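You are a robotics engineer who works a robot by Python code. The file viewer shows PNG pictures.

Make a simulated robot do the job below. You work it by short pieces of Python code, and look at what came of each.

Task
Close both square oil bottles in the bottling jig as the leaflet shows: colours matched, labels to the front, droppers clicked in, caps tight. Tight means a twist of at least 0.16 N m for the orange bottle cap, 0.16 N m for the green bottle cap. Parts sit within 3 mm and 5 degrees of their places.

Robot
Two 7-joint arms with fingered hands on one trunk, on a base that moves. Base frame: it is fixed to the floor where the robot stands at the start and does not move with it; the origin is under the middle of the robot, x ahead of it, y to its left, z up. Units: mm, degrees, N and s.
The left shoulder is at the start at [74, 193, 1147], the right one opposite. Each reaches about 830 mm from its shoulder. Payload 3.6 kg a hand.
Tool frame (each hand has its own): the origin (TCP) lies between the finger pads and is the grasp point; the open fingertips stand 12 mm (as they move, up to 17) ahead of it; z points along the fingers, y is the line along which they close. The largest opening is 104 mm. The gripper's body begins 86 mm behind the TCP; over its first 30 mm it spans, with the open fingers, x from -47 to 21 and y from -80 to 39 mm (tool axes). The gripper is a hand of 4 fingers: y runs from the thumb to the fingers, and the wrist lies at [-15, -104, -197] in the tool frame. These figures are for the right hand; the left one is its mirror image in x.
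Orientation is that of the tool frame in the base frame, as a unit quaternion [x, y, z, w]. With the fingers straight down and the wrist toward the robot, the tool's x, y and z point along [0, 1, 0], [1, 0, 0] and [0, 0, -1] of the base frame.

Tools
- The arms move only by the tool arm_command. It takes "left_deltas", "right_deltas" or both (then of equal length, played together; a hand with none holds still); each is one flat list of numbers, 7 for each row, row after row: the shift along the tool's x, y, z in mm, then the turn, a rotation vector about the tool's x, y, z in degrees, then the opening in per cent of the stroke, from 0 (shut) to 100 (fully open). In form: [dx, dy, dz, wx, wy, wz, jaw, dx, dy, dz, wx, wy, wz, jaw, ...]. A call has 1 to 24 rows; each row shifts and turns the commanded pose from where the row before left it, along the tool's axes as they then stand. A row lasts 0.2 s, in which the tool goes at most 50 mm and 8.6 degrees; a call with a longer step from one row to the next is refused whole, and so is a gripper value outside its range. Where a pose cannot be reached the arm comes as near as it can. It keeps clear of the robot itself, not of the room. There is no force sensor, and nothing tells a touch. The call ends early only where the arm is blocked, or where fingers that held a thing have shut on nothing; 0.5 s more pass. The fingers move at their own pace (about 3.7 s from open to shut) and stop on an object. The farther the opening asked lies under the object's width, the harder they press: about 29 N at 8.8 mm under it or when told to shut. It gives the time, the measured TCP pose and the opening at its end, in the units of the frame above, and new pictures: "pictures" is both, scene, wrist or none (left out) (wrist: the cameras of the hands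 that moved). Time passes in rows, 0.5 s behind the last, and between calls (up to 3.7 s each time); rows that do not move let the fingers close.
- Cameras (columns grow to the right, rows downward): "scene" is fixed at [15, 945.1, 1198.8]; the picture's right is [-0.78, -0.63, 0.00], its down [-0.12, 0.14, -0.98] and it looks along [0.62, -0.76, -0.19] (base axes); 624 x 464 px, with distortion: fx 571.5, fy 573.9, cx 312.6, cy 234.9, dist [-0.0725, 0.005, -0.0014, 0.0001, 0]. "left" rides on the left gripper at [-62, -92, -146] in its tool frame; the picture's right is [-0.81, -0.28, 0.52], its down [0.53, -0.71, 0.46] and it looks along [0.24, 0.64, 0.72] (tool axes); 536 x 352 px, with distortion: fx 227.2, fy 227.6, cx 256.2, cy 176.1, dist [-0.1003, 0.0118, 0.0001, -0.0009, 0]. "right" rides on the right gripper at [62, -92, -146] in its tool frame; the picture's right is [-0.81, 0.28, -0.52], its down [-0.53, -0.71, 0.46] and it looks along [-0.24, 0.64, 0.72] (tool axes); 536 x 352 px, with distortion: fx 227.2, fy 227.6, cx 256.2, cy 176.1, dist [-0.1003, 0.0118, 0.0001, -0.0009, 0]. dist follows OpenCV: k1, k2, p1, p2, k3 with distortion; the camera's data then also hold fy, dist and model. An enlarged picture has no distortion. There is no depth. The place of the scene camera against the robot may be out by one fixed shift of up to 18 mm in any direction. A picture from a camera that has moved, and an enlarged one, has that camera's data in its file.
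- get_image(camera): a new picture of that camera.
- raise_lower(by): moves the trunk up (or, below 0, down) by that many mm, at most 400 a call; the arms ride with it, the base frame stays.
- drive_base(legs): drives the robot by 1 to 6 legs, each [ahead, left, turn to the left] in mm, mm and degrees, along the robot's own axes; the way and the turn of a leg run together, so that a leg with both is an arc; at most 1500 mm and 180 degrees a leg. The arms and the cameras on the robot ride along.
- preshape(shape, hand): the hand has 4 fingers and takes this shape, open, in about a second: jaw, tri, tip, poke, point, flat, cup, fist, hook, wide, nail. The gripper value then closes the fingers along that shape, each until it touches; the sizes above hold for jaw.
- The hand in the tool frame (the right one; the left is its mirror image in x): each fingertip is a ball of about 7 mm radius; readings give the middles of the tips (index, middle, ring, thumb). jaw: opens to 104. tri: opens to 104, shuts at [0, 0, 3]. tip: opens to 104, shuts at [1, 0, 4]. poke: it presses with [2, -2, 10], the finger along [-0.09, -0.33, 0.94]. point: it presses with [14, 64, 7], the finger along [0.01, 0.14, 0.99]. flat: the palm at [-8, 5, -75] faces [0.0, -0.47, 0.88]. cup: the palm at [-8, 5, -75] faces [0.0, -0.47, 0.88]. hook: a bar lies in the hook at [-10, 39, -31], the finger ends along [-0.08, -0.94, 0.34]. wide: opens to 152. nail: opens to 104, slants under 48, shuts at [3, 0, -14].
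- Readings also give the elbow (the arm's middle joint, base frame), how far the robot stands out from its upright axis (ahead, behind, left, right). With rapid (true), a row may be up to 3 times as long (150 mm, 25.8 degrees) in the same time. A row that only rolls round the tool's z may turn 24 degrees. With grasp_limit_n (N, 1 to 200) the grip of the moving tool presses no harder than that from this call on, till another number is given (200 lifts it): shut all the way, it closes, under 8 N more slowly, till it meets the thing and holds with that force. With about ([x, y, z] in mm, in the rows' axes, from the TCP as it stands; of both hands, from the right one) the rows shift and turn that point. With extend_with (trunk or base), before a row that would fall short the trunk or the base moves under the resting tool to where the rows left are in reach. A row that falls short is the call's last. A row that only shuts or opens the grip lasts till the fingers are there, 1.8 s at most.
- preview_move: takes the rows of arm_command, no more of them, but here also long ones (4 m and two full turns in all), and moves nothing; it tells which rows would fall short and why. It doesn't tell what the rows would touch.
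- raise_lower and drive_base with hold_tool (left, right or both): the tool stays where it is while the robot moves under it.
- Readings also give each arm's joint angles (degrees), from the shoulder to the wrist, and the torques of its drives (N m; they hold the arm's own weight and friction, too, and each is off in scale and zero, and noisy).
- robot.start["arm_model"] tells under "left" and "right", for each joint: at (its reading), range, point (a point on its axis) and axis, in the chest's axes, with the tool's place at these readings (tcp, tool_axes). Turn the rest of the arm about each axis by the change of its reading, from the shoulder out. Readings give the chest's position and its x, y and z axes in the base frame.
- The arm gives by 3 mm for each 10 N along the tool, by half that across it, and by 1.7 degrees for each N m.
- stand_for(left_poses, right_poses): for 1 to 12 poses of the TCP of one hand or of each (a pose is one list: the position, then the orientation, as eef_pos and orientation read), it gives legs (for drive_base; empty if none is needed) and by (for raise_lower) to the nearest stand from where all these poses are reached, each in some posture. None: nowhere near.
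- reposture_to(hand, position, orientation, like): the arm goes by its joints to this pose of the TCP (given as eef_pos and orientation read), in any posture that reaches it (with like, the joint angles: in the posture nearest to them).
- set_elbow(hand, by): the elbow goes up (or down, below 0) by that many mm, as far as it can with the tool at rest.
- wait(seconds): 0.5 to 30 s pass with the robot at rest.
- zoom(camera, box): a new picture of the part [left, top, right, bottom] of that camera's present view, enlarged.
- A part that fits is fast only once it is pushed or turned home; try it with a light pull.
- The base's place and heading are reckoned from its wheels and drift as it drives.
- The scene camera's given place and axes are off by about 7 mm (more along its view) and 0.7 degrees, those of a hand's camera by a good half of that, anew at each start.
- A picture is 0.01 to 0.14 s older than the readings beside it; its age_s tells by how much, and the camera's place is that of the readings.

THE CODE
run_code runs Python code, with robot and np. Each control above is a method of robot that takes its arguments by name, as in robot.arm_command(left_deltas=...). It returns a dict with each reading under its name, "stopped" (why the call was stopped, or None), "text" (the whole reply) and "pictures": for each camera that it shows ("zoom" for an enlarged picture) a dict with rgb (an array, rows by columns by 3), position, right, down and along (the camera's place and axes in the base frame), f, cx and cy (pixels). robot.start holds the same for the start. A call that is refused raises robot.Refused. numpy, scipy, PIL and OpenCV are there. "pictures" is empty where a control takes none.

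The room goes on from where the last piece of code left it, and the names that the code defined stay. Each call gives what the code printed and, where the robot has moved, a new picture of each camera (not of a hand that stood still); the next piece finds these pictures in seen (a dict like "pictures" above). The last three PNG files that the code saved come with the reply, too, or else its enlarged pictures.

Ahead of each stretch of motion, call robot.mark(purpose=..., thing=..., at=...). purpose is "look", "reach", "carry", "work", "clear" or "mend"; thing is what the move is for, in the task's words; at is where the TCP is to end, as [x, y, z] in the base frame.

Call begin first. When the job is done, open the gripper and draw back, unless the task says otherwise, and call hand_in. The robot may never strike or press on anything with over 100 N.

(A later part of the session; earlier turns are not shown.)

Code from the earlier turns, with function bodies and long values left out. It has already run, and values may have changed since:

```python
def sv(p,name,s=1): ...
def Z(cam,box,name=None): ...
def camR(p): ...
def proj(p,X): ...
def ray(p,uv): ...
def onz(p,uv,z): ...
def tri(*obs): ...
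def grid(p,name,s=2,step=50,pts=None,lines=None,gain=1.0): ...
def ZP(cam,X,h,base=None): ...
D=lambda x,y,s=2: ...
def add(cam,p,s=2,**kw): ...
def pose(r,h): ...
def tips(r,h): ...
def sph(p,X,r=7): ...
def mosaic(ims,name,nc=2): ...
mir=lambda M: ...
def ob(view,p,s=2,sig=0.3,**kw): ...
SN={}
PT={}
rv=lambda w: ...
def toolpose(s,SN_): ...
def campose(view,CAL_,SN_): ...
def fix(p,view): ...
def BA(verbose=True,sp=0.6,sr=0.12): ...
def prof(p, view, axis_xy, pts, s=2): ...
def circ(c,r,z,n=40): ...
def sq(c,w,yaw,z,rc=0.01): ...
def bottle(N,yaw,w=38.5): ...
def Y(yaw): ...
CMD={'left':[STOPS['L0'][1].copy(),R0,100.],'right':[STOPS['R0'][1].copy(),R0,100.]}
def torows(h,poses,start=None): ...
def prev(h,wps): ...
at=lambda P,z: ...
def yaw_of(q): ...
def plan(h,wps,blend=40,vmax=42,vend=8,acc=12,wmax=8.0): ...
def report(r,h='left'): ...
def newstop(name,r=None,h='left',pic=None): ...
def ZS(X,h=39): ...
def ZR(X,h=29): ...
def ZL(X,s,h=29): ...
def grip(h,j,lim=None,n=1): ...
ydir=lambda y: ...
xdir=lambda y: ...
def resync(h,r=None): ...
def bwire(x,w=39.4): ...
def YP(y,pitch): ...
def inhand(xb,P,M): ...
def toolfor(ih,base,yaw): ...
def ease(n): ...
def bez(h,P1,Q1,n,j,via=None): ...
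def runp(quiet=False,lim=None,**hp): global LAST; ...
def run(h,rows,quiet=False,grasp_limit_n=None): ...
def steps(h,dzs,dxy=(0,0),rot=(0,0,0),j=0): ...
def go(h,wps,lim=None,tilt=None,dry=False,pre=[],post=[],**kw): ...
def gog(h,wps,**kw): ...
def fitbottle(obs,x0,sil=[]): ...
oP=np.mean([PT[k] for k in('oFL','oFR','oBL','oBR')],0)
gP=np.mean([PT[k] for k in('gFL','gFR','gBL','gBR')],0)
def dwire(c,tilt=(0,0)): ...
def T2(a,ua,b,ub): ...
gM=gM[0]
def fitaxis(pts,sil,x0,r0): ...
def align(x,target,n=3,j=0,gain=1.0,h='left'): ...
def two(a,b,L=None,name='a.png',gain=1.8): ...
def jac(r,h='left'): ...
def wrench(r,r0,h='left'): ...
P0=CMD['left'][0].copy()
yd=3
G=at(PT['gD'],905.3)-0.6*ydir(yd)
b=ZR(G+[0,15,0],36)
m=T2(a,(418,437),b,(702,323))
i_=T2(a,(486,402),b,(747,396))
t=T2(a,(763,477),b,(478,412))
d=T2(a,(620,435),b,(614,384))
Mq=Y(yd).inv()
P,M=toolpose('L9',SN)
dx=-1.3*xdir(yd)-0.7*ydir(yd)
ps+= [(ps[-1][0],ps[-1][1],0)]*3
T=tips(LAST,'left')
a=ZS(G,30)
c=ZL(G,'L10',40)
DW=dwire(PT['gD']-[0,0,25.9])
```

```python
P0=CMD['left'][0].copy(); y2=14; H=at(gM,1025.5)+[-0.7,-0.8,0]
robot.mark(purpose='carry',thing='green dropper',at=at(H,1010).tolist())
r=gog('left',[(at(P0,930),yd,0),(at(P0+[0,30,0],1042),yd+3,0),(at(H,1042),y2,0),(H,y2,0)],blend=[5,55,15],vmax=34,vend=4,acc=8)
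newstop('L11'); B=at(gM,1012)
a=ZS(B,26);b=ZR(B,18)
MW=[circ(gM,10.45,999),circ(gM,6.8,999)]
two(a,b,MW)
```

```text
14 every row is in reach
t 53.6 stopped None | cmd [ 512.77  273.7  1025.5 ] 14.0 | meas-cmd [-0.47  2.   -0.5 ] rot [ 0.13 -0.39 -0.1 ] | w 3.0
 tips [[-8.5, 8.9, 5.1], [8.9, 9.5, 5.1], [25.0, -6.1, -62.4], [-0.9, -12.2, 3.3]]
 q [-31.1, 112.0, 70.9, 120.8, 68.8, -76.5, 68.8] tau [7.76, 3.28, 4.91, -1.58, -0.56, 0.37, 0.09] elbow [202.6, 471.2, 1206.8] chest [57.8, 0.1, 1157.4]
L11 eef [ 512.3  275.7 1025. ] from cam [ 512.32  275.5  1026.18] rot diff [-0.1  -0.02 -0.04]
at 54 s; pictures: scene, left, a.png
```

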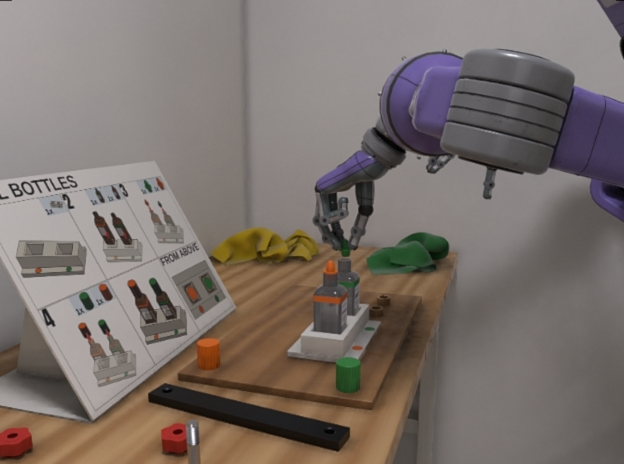

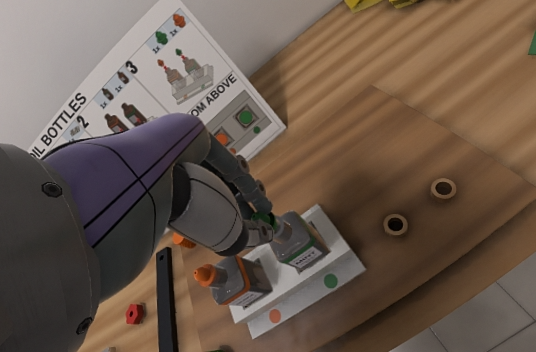

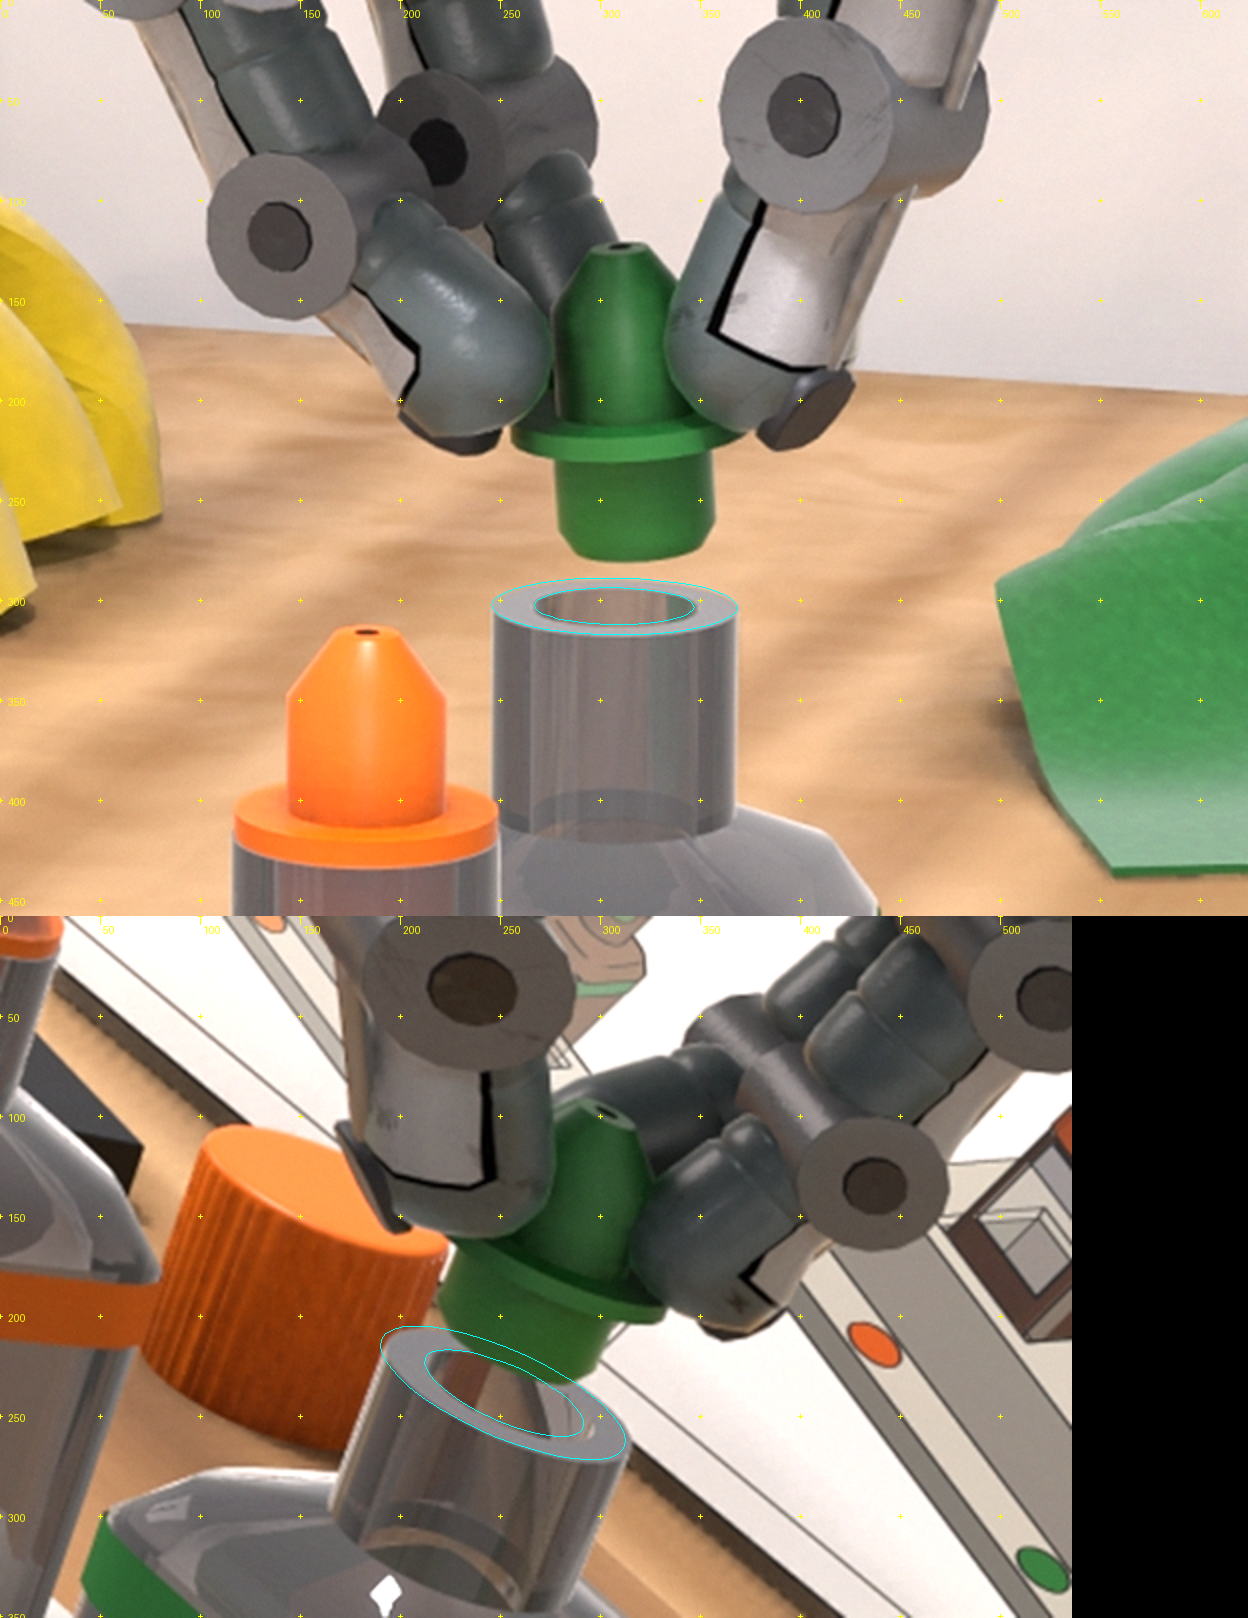

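```python
def shift(p,X,uv):
    q=dict(p); e=np.array(D(*uv))-proj(p,X)[0]; q['cx']+=e[0]; q['cy']+=e[1]; print('shift',e); return q
b=shift(b,at(gM,999),(508,1394-916))
xd=fitaxis([(a,(620,246),25.9),(b,(606,195),25.9)],[(a,[(555,470),(558,522),(712,460),(715,515)]),(b,[(452,346),(439,378),(612,414),(597,450)])],at(gM,1004),6.7)
print('off',xd[:3]-gM)
assert np.abs(xd[3:5]).max()<6 and np.linalg.norm((xd[:3]-gM)[:2])<4
r=runp(left=align(xd,at(gM,1000.2)+0.15*np.r_[(xd[:3]-gM)[:2],0]))
a=ZS(B,26);b=ZR(B,18)
two(a,b,MW+dwire(at(gM,1000.2)))
```

```text
shift [1.33 0.46]
base [ 511.87  273.37 1004.61] tilt [-3.67  2.06] r 6.7 maxres 0.05
off [-1.59 -1.13  5.65]
t 54.5 stopped None | cmd [ 513.39  273.35 1021.2 ] 13.9 | meas-cmd [-0.39  1.85  1.9 ] rot [-0.11 -0.27 -0.11] | w 3.0
 tips [[-8.5, 8.9, 5.1], [8.9, 9.5, 5.1], [25.0, -6.1, -62.4], [-0.9, -12.2, 3.3]]
 q [-32.7, 112.8, 71.5, 123.1, 63.8, -78.5, 71.2] tau [7.67, 3.19, 4.9, -1.02, -0.6, 0.33, 0.21] elbow [207.8, 469.2, 1205.6] chest [58.0, 0.1, 1157.4]
at 55 s; pictures: scene, left, a.png
```

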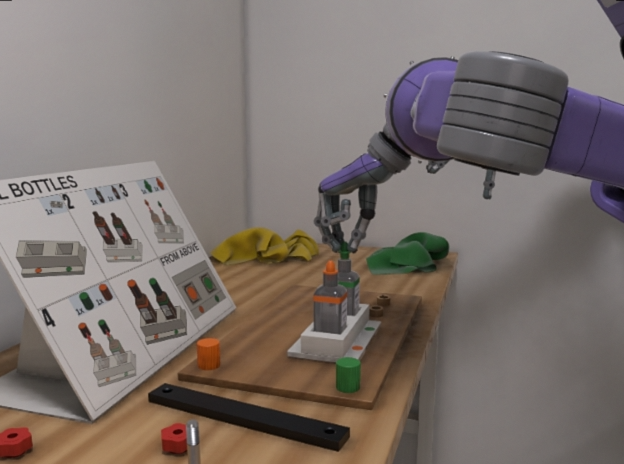

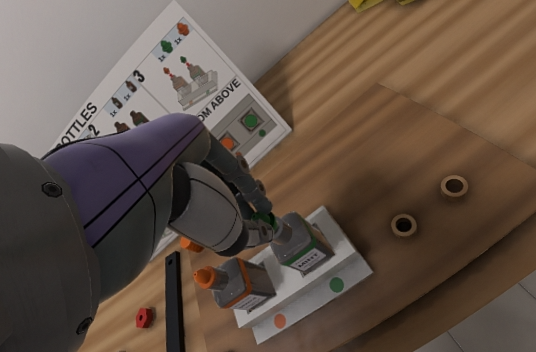

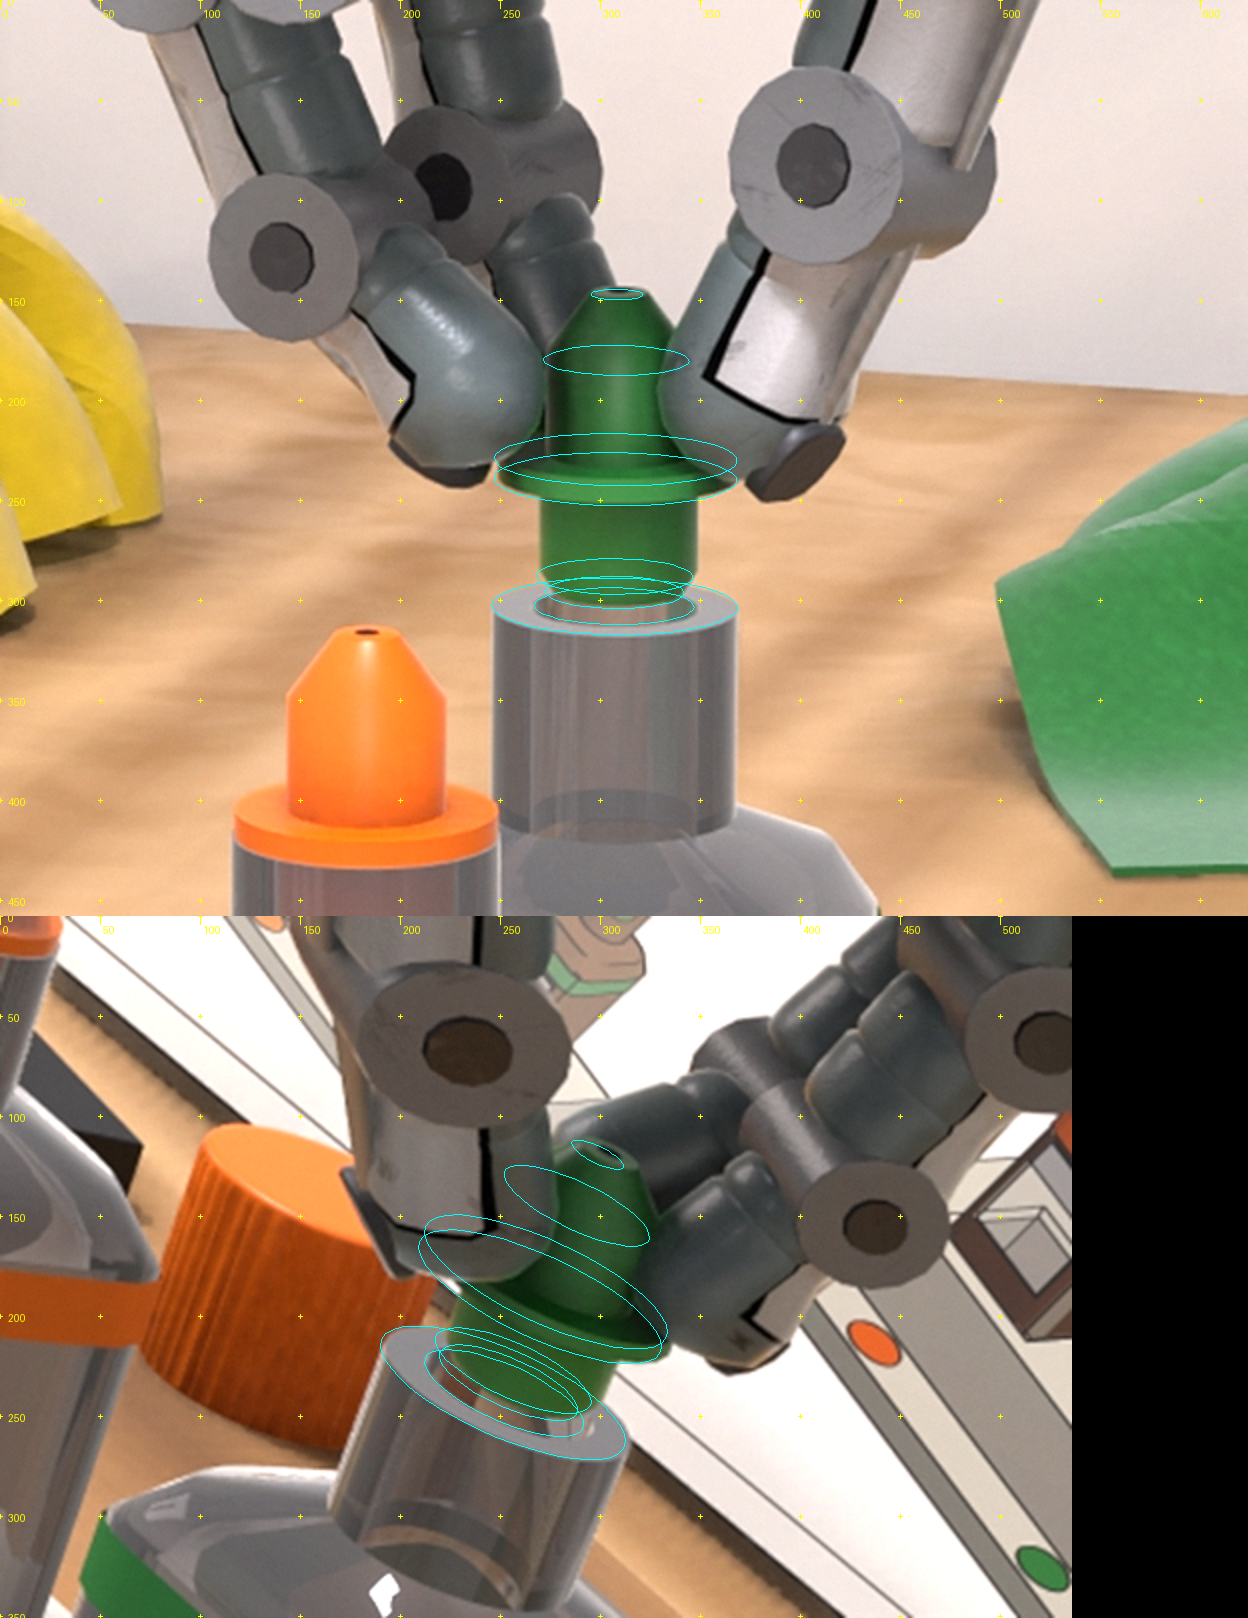

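```python
FREE=LAST
robot.mark(purpose='work',thing='green dropper',at=(CMD['left'][0]-[0,0,12]).tolist())
r=runp(left=steps('left',[-1,-1.5,-1.5,-2,-2,-2,-2,-2,-1.7,-1.5,-1],(-0.1,0.5))); wrench(LAST,FREE)
a=ZS(B,26);b=ZR(B,18)
two(a,b,MW[:1]+dwire(at(gM,989.1))[-1:])
```

```text
t 57.0 stopped None | cmd [ 513.29  273.85 1003.  ] 13.9 | meas-cmd [-0.09  0.75  6.6 ] rot [ 0.43 -0.7   0.13] | w 5.4
 tips [[-9.3, 8.3, 3.5], [9.1, 9.9, 4.4], [24.2, -3.9, -64.7], [-0.2, -11.9, 2.9]]
 q [-33.9, 112.9, 70.0, 123.7, 61.3, -77.2, 72.8] tau [4.12, 3.97, 2.04, -0.59, 0.49, 0.02, 0.09] elbow [210.0, 469.9, 1205.1] chest [55.9, 0.8, 1157.1]
force on hand [0.75 0.51 7.44] moment [-0.03 -0.13  0.01] +- [0.57 0.46 0.56 0.09 0.09 0.07]
at 57 s; pictures: scene, left, a.png
```

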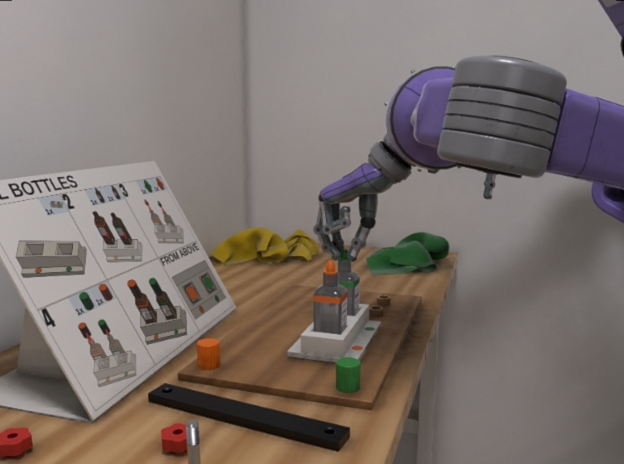

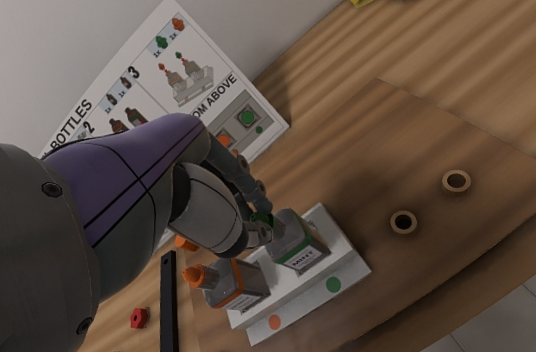

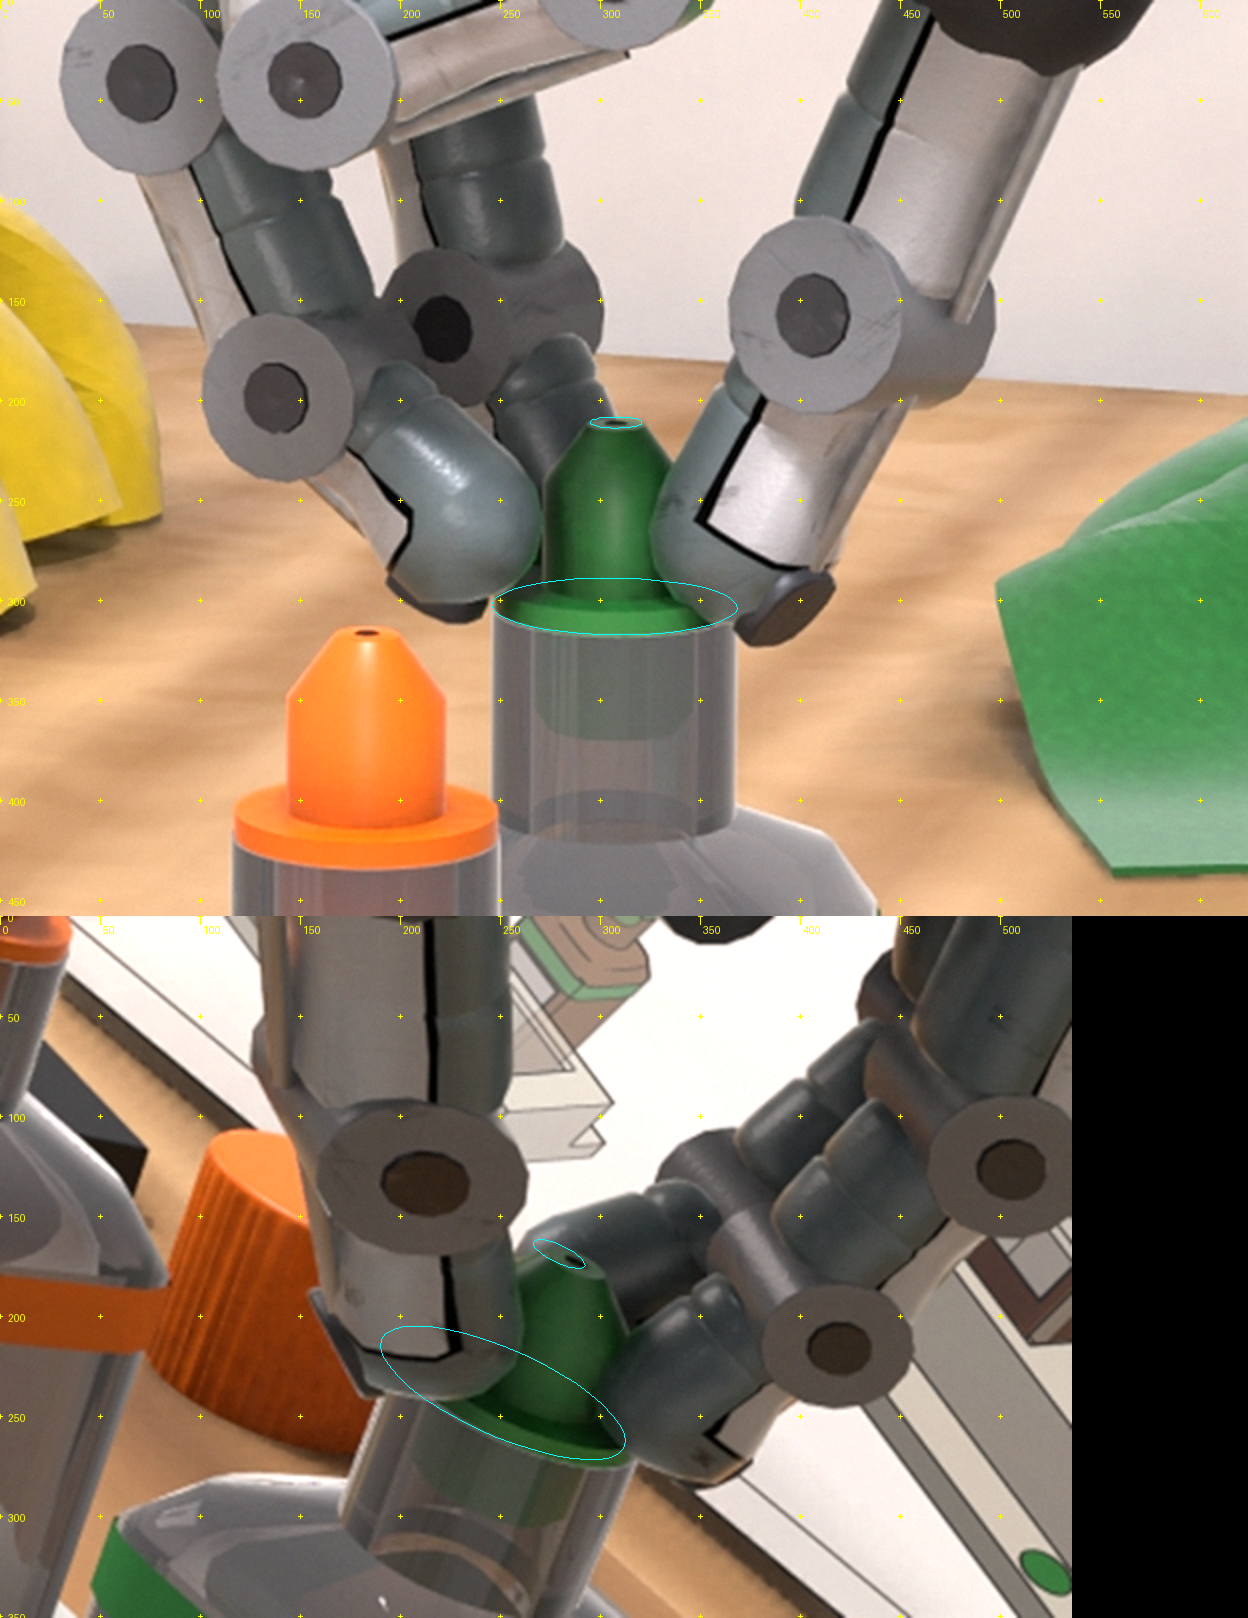

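```python
r=runp(left=steps('left',[-1.5,-1,3,4,4,2,1.2])); wrench(LAST,FREE)
a=ZS(B,26)
grid(a,'a.png',gain=1.8,lines=MW[:1]+dwire(at(gM,989.1))[-1:])
```

```text
t 58.7 stopped None | cmd [ 513.29  273.85 1014.7 ] 13.9 | meas-cmd [ 0.01  0.25 -0.5 ] rot [ 0.12 -0.16 -0.1 ] | w 5.0
 tips [[-9.3, 8.2, 4.3], [9.0, 8.1, 3.8], [24.9, -5.4, -62.9], [0.4, -10.5, 3.8]]
 q [-32.8, 113.1, 70.0, 123.4, 62.8, -77.9, 72.0] tau [8.82, 4.07, 6.08, -2.12, -0.62, 0.18, 0.09] elbow [210.9, 467.7, 1204.3] chest [56.6, -0.2, 1156.5]
force on hand [ 0.79 -0.88 -3.62] moment [ 0.06 -0.26  0.09] +- [0.57 0.46 0.55 0.09 0.09 0.06]
at 59 s; pictures: scene, left, a.png
```

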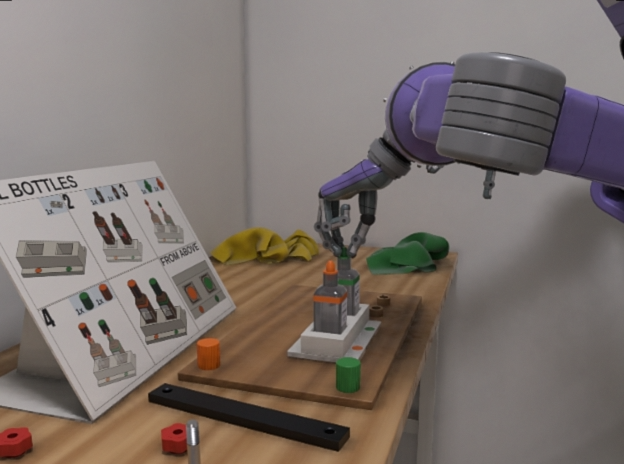

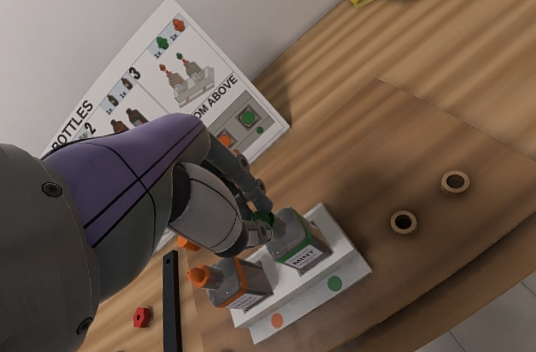

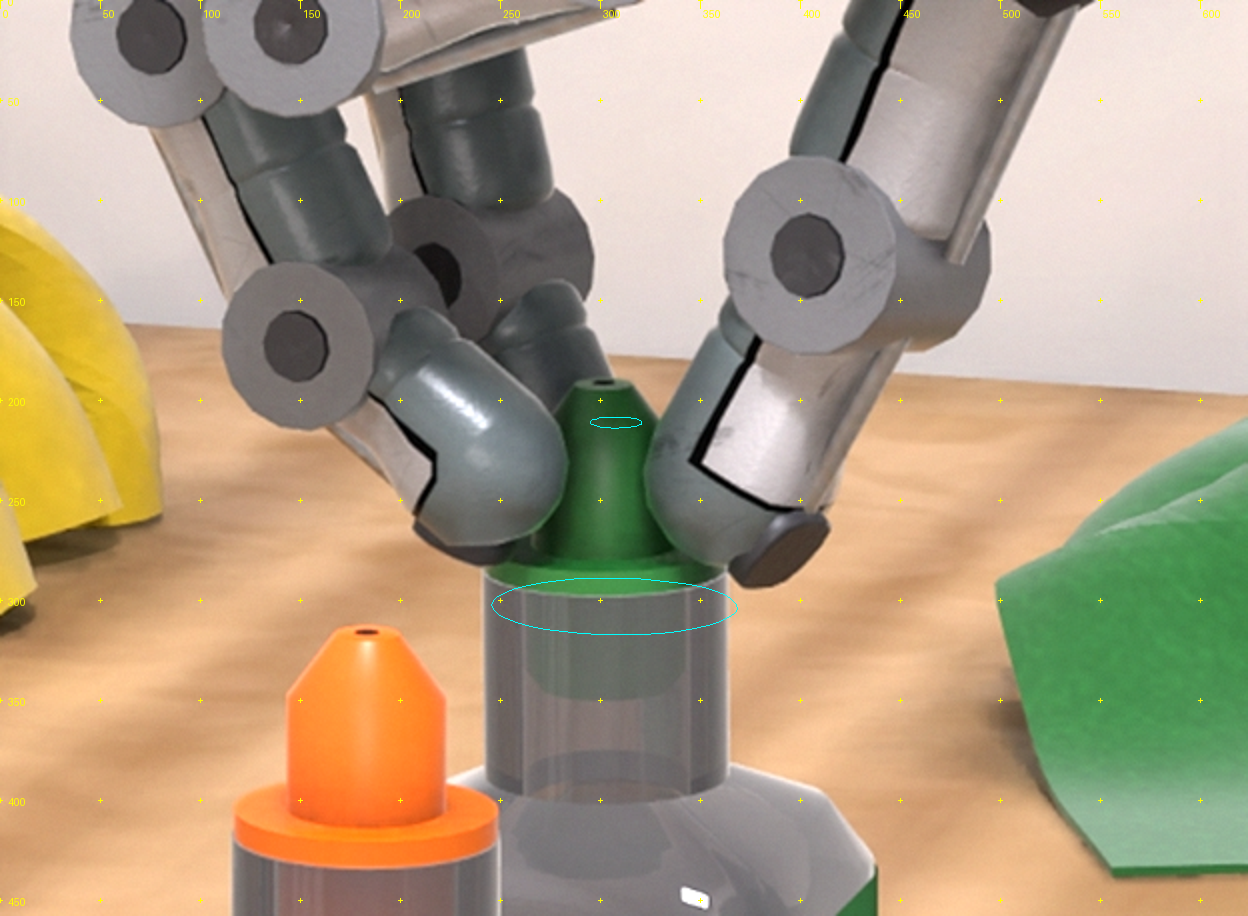

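```python
r=runp(left=steps('left',[-3,-2]),quiet=True)
P0=CMD['left'][0].copy()
robot.mark(purpose='clear',thing='green dropper',at=at(P0,1050).tolist())
r=runp(left=steps('left',[0],j=26),quiet=True)
yc=62
G=at(PT['oC'],909)+[0,-0.8,0]
robot.mark(purpose='reach',thing='orange bottle cap',at=G.tolist())
r=gog('left',[(at(P0,1058),14,30),(at((P0+G)/2+[10,0,0],1058),40,48),(at(G,990),yc,48),(G,yc,48)],blend=[25,50,40],vend=6)
newstop('L12'); T=tips(LAST,'left'); print(PT['oC'],T)
def cwire(c,tilt=(0,0)):
    M=rv([tilt[0],tilt[1],0]); return [np.array(c)+circ([0,0],r_,z_)@M.T for r_,z_ in((15,0),(15,32.6))]
a=ZS(G,36);c=ZL(G,'L12',50)
two(a,c,[sph(a,X) for X in T]+cwire(at(PT['oC'],883.2)))
na=ZS(at((oP+gP)/2,1000),30); nb=ZR(at((oP+gP)/2,1005),24); two(na,nb,name='b.png')
```

```text
13 every row is in reach
t 63.9 stopped None | cmd [579.54 488.77 909.  ] 62.0 | meas-cmd [-1.34  2.63  0.1 ] rot [ 0.36 -0.44 -0.02] | w 47.3
 tips [[-8.2, 30.5, 4.4], [9.1, 32.2, 4.2], [25.1, -7.9, -55.4], [0.5, -33.8, 3.9]]
 q [-46.9, 117.2, 62.8, 82.2, 59.5, -71.9, 90.2] tau [9.38, 2.74, 4.86, -1.5, -0.59, 0.16, 0.13] elbow [239.6, 458.5, 1169.5] chest [56.4, -0.3, 1156.8]
L12 eef [578.2 491.4 909.1] from cam [578.5  489.67 910.51] rot diff [-0.   -0.03 -0.06]
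[579.54 489.57 916.69] [[599.8  514.5  905.01]
 [585.32 524.13 905.16]
 [551.9  495.87 964.33]
 [561.91 461.82 904.89]]
at 64 s; pictures: scene, left, a.png, b.png
```

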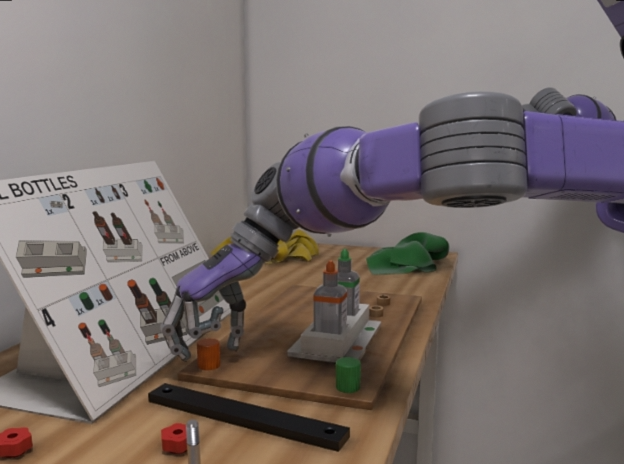

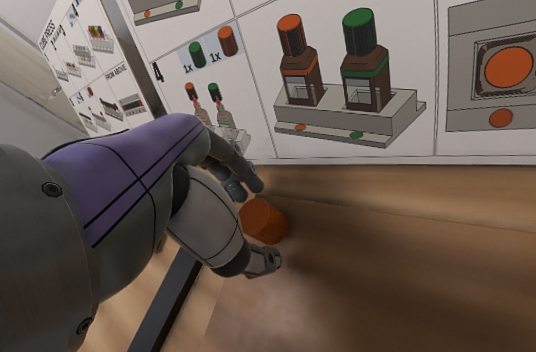

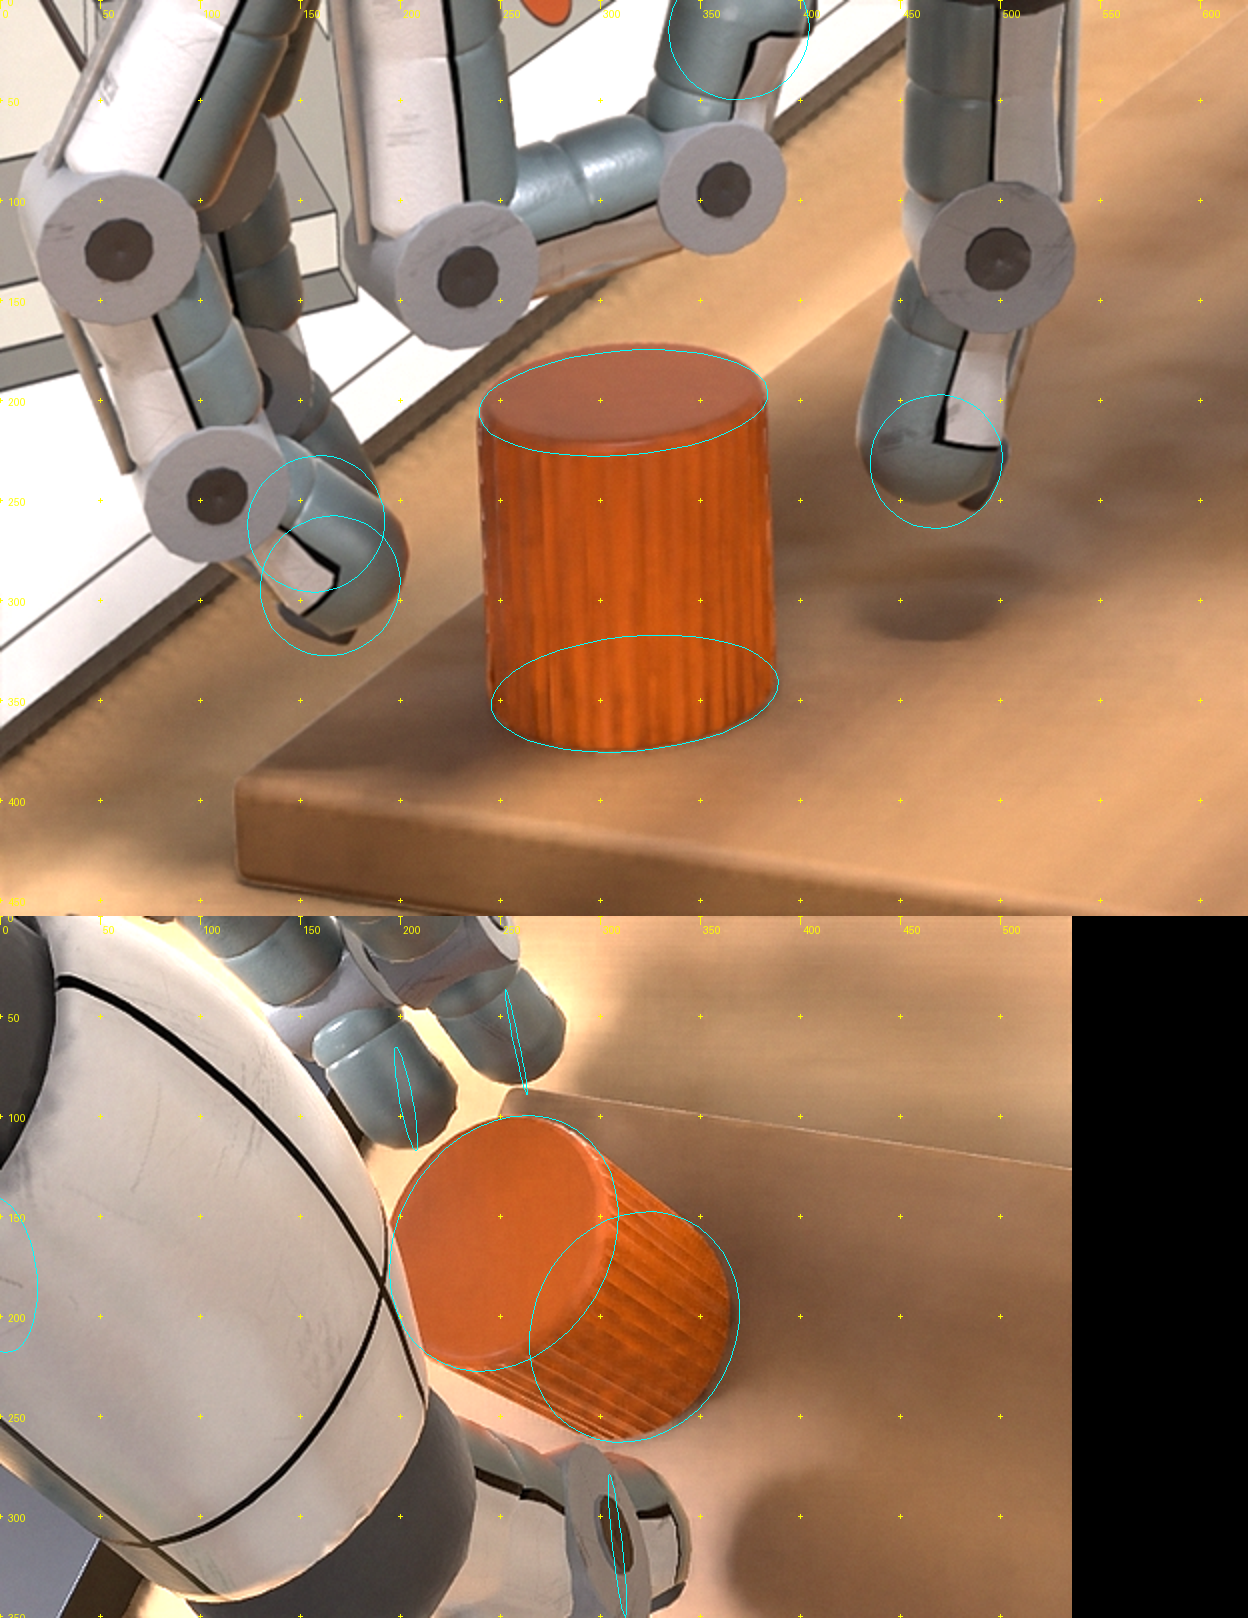

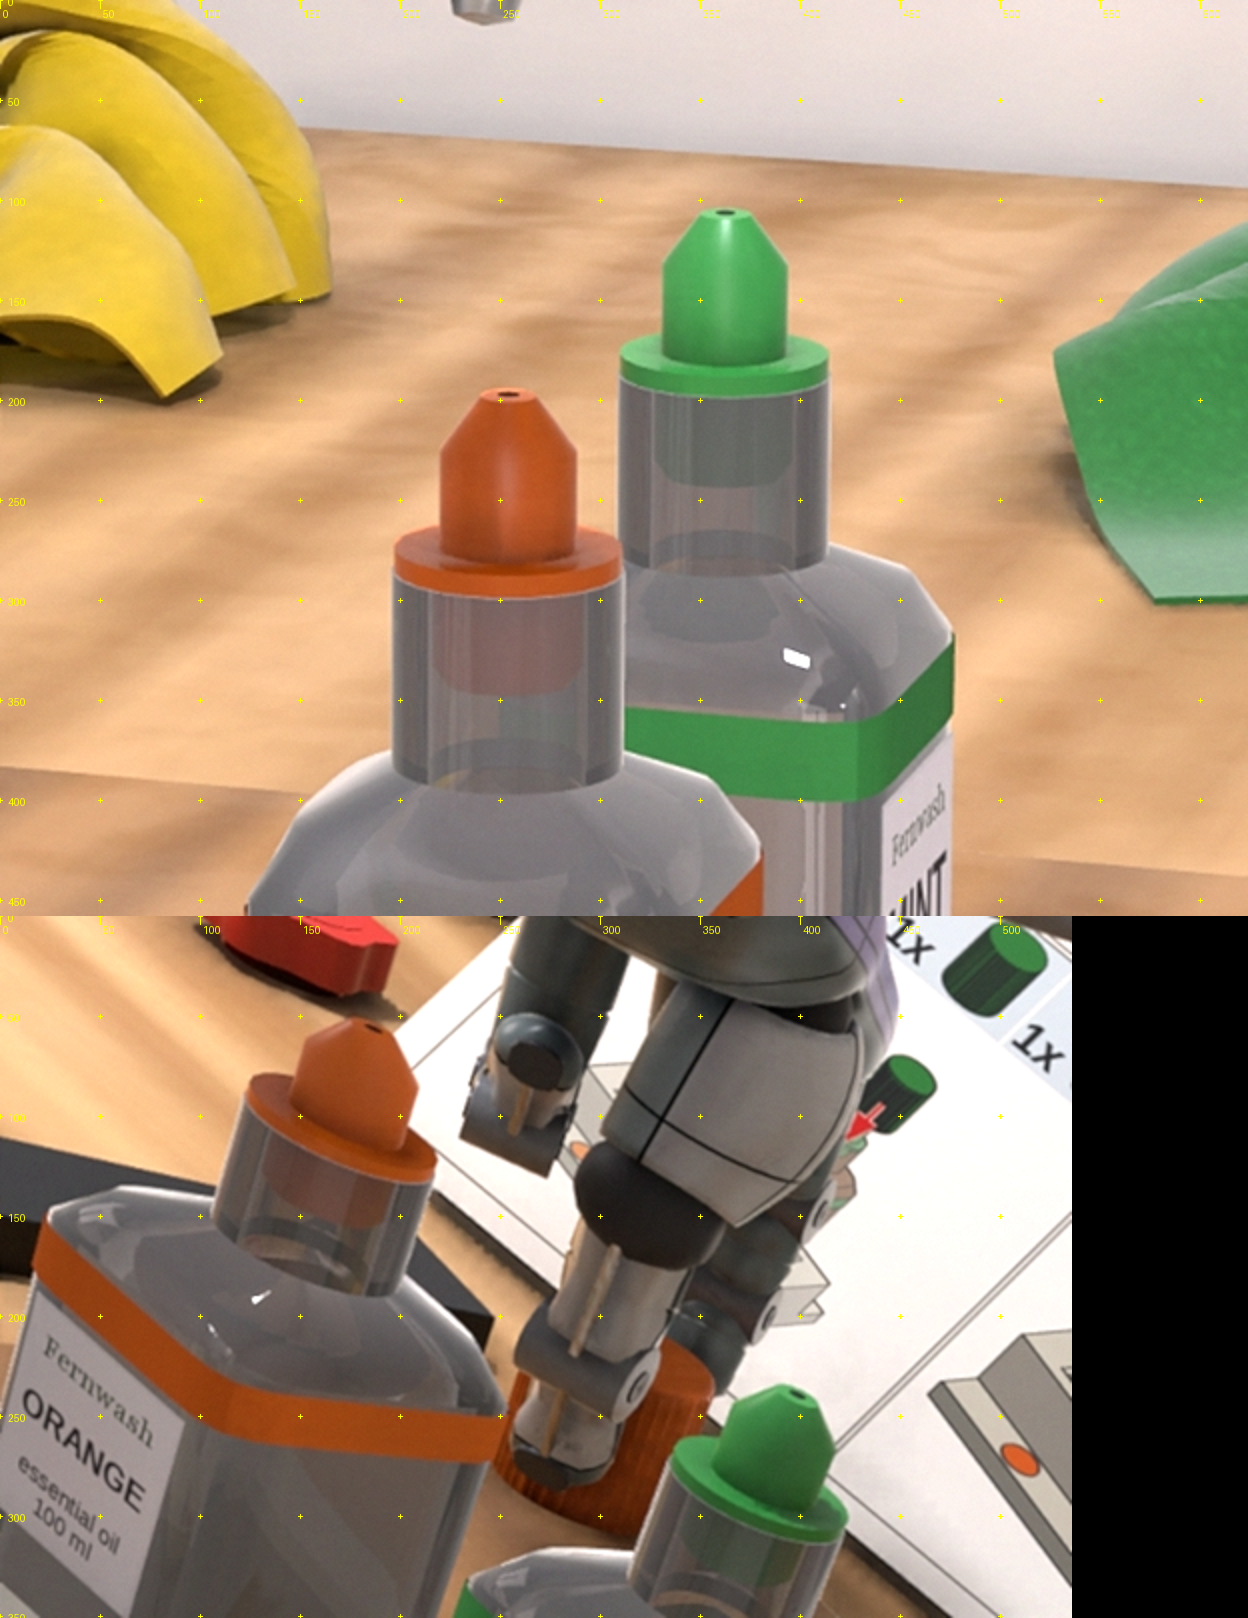

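```python
oT=T2(na,(508,395),nb,(374,1028-916)); gT=T2(na,(725,213),nb,(797,1394-916)); print(oT,gT); oT=oT[0]; gT=gT[0]
dx=-1.1*xdir(yc)
ps=steps('left',[-1.5],dx[:2],j=42); ps+= [(ps[-1][0],ps[-1][1],0)]*3
r=runp(left=ps,lim=12)
newstop('L13'); a=ZS(G,36);c=ZL(G,'L13',50)
two(a,c,cwire(at(PT['oC'],883.2)))
for ys in (140,130,120):
    w=[(at(G,1060),yc+20),(at(oT,1060),ys),(at(oT,1014),ys)]+[(at(oT,1012),y) for y in np.linspace(ys,-185,21)]
    print(ys,prev('left',w)['text'].split('\n')[0])
```

```text
(array([ 483.77,  348.55, 1015.17]), array([0.16, 0.16])) (array([ 513.52,  274.46, 1015.19]), array([0.2, 0.2]))
t 66.2 stopped None | cmd [580.51 488.25 907.5 ] 62.0 | meas-cmd [0.29 2.05 1.6 ] rot [ 0.33 -0.56 -0.02] | w 21.3
 tips [[-8.5, 16.2, 4.2], [9.2, 17.4, 4.4], [25.0, -7.1, -61.7], [0.2, -21.7, 2.2]]
 q [-47.0, 117.4, 62.8, 81.9, 59.5, -71.7, 90.2] tau [9.56, 2.44, 4.91, -1.62, -0.4, -0.02, 0.1] elbow [240.3, 457.6, 1173.9] chest [56.4, -0.3, 1156.8]
L13 eef [580.8 490.3 909.1] from cam [580.57 488.36 908.73] rot diff [-0.01  0.05  0.04]
140 every row is in reach
130 every row is in reach
120 every row is in reach
at 66 s; pictures: scene, left, a.png
```

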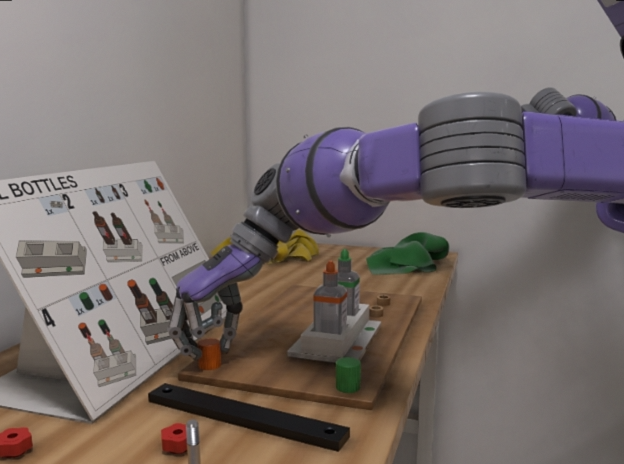

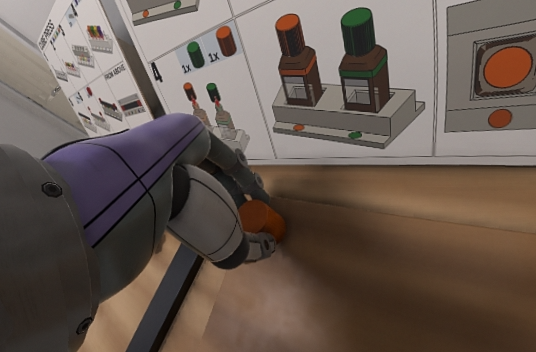

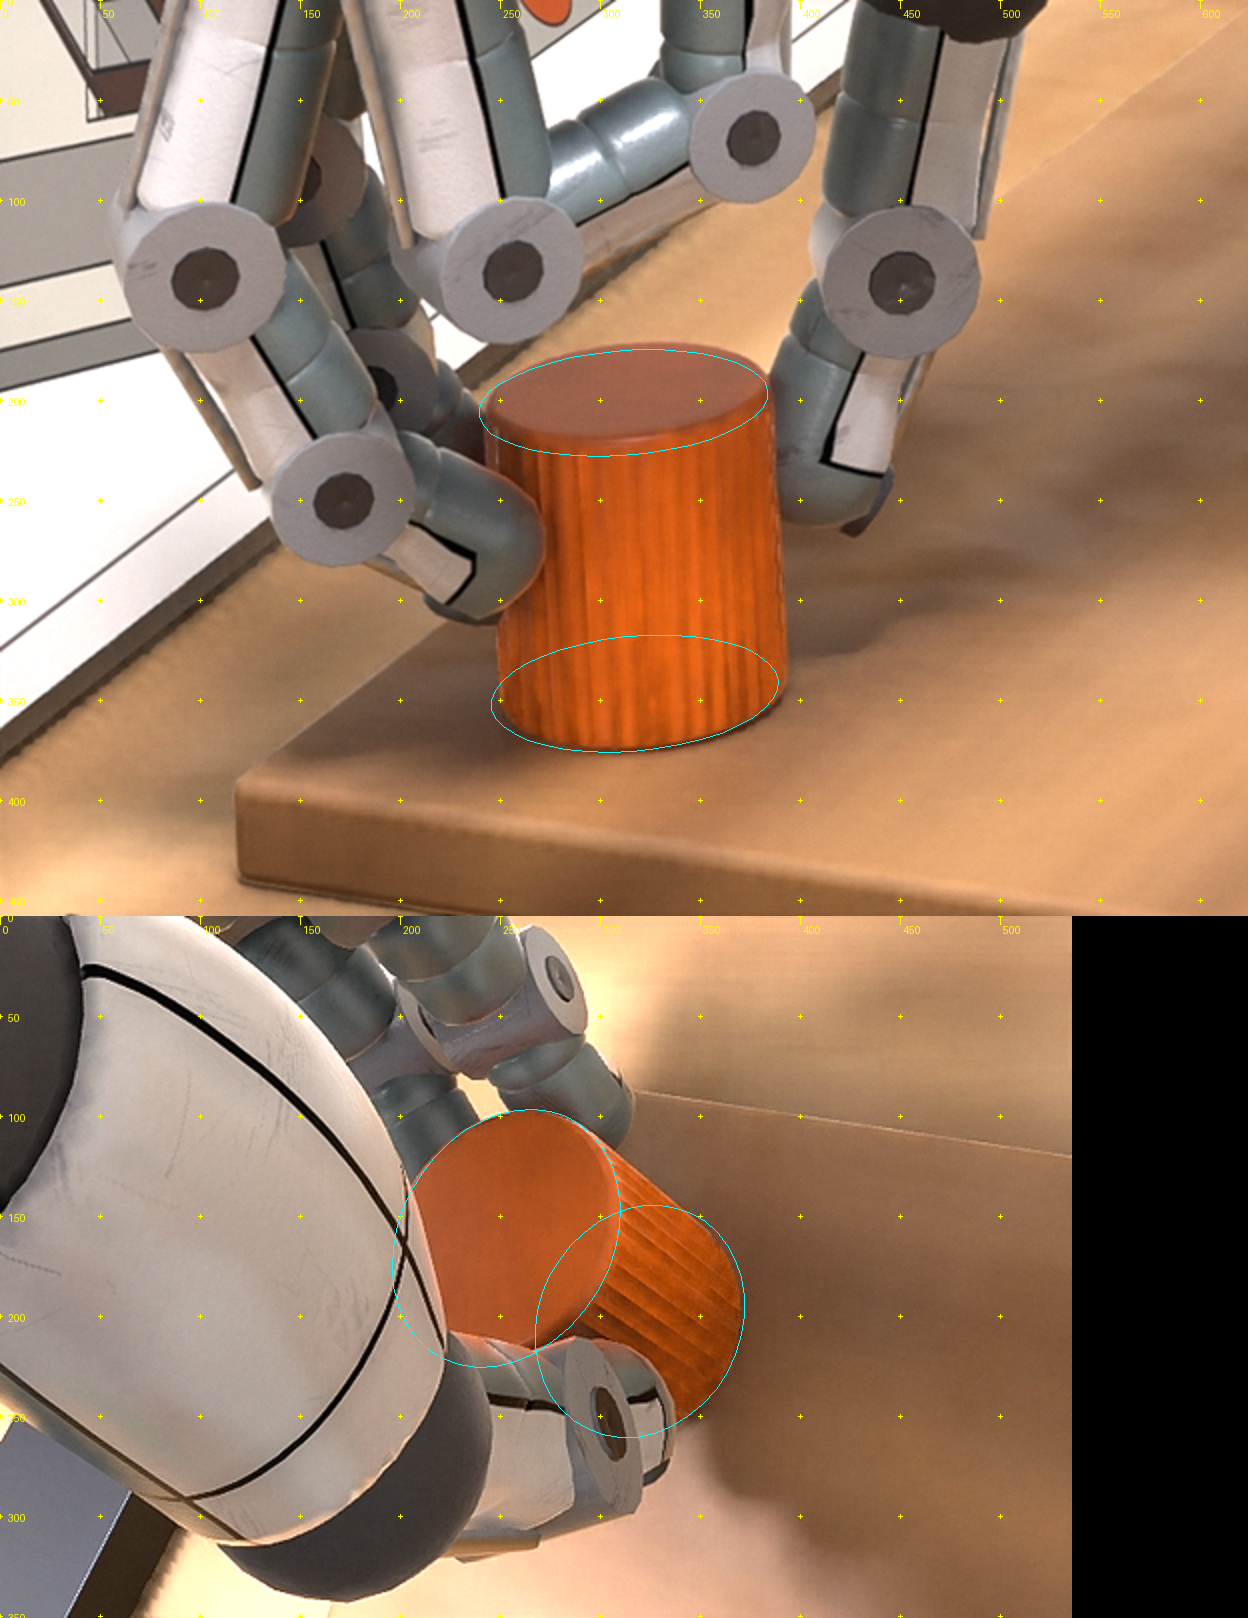

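```python
P0=CMD['left'][0].copy(); ys=135; H=at(oT,1044)+1.2*ydir(ys)+[0,-0.8,0]
robot.mark(purpose='carry',thing='orange bottle cap',at=at(H,1014).tolist())
r=gog('left',[(at(P0,935),yc,0),(at(P0+[-8,-15,0],1062),yc+28,0),(at(H,1062),ys,0),(H,ys,0)],blend=[5,55,15],vmax=36,vend=5,acc=9)
newstop('L14'); B=at(oT,1020)
a=ZS(B,32);b=ZR(B,21);c=ZL(B+[0,0,10],'L14',50)
two(a,b,dwire(oT-[0,0,25.9]))
grid(c,'b.png',gain=1.8,lines=dwire(oT-[0,0,25.9]))
```

```text
15 every row is in reach
t 69.5 stopped None | cmd [ 482.92  348.6  1044.  ] 135.0 | meas-cmd [-0.22  1.6  -0.5 ] rot [ 0.39 -0.34  0.03] | w 21.6
 tips [[-9.3, 16.5, 3.8], [8.7, 16.8, 3.0], [25.3, -4.5, -66.2], [-1.4, -19.5, 3.1]]
 q [-19.4, 141.4, 40.8, 84.0, 112.3, -110.8, 161.8] tau [9.72, 4.48, 3.85, -4.12, -0.22, -0.57, 0.12] elbow [282.8, 376.1, 1294.8] chest [56.5, -0.3, 1156.6]
L14 eef [ 482.7  350.2 1043.5] from cam [ 482.2   349.86 1044.43] rot diff [0.09 0.04 0.12]
at 70 s; pictures: scene, left, a.png, b.png
```

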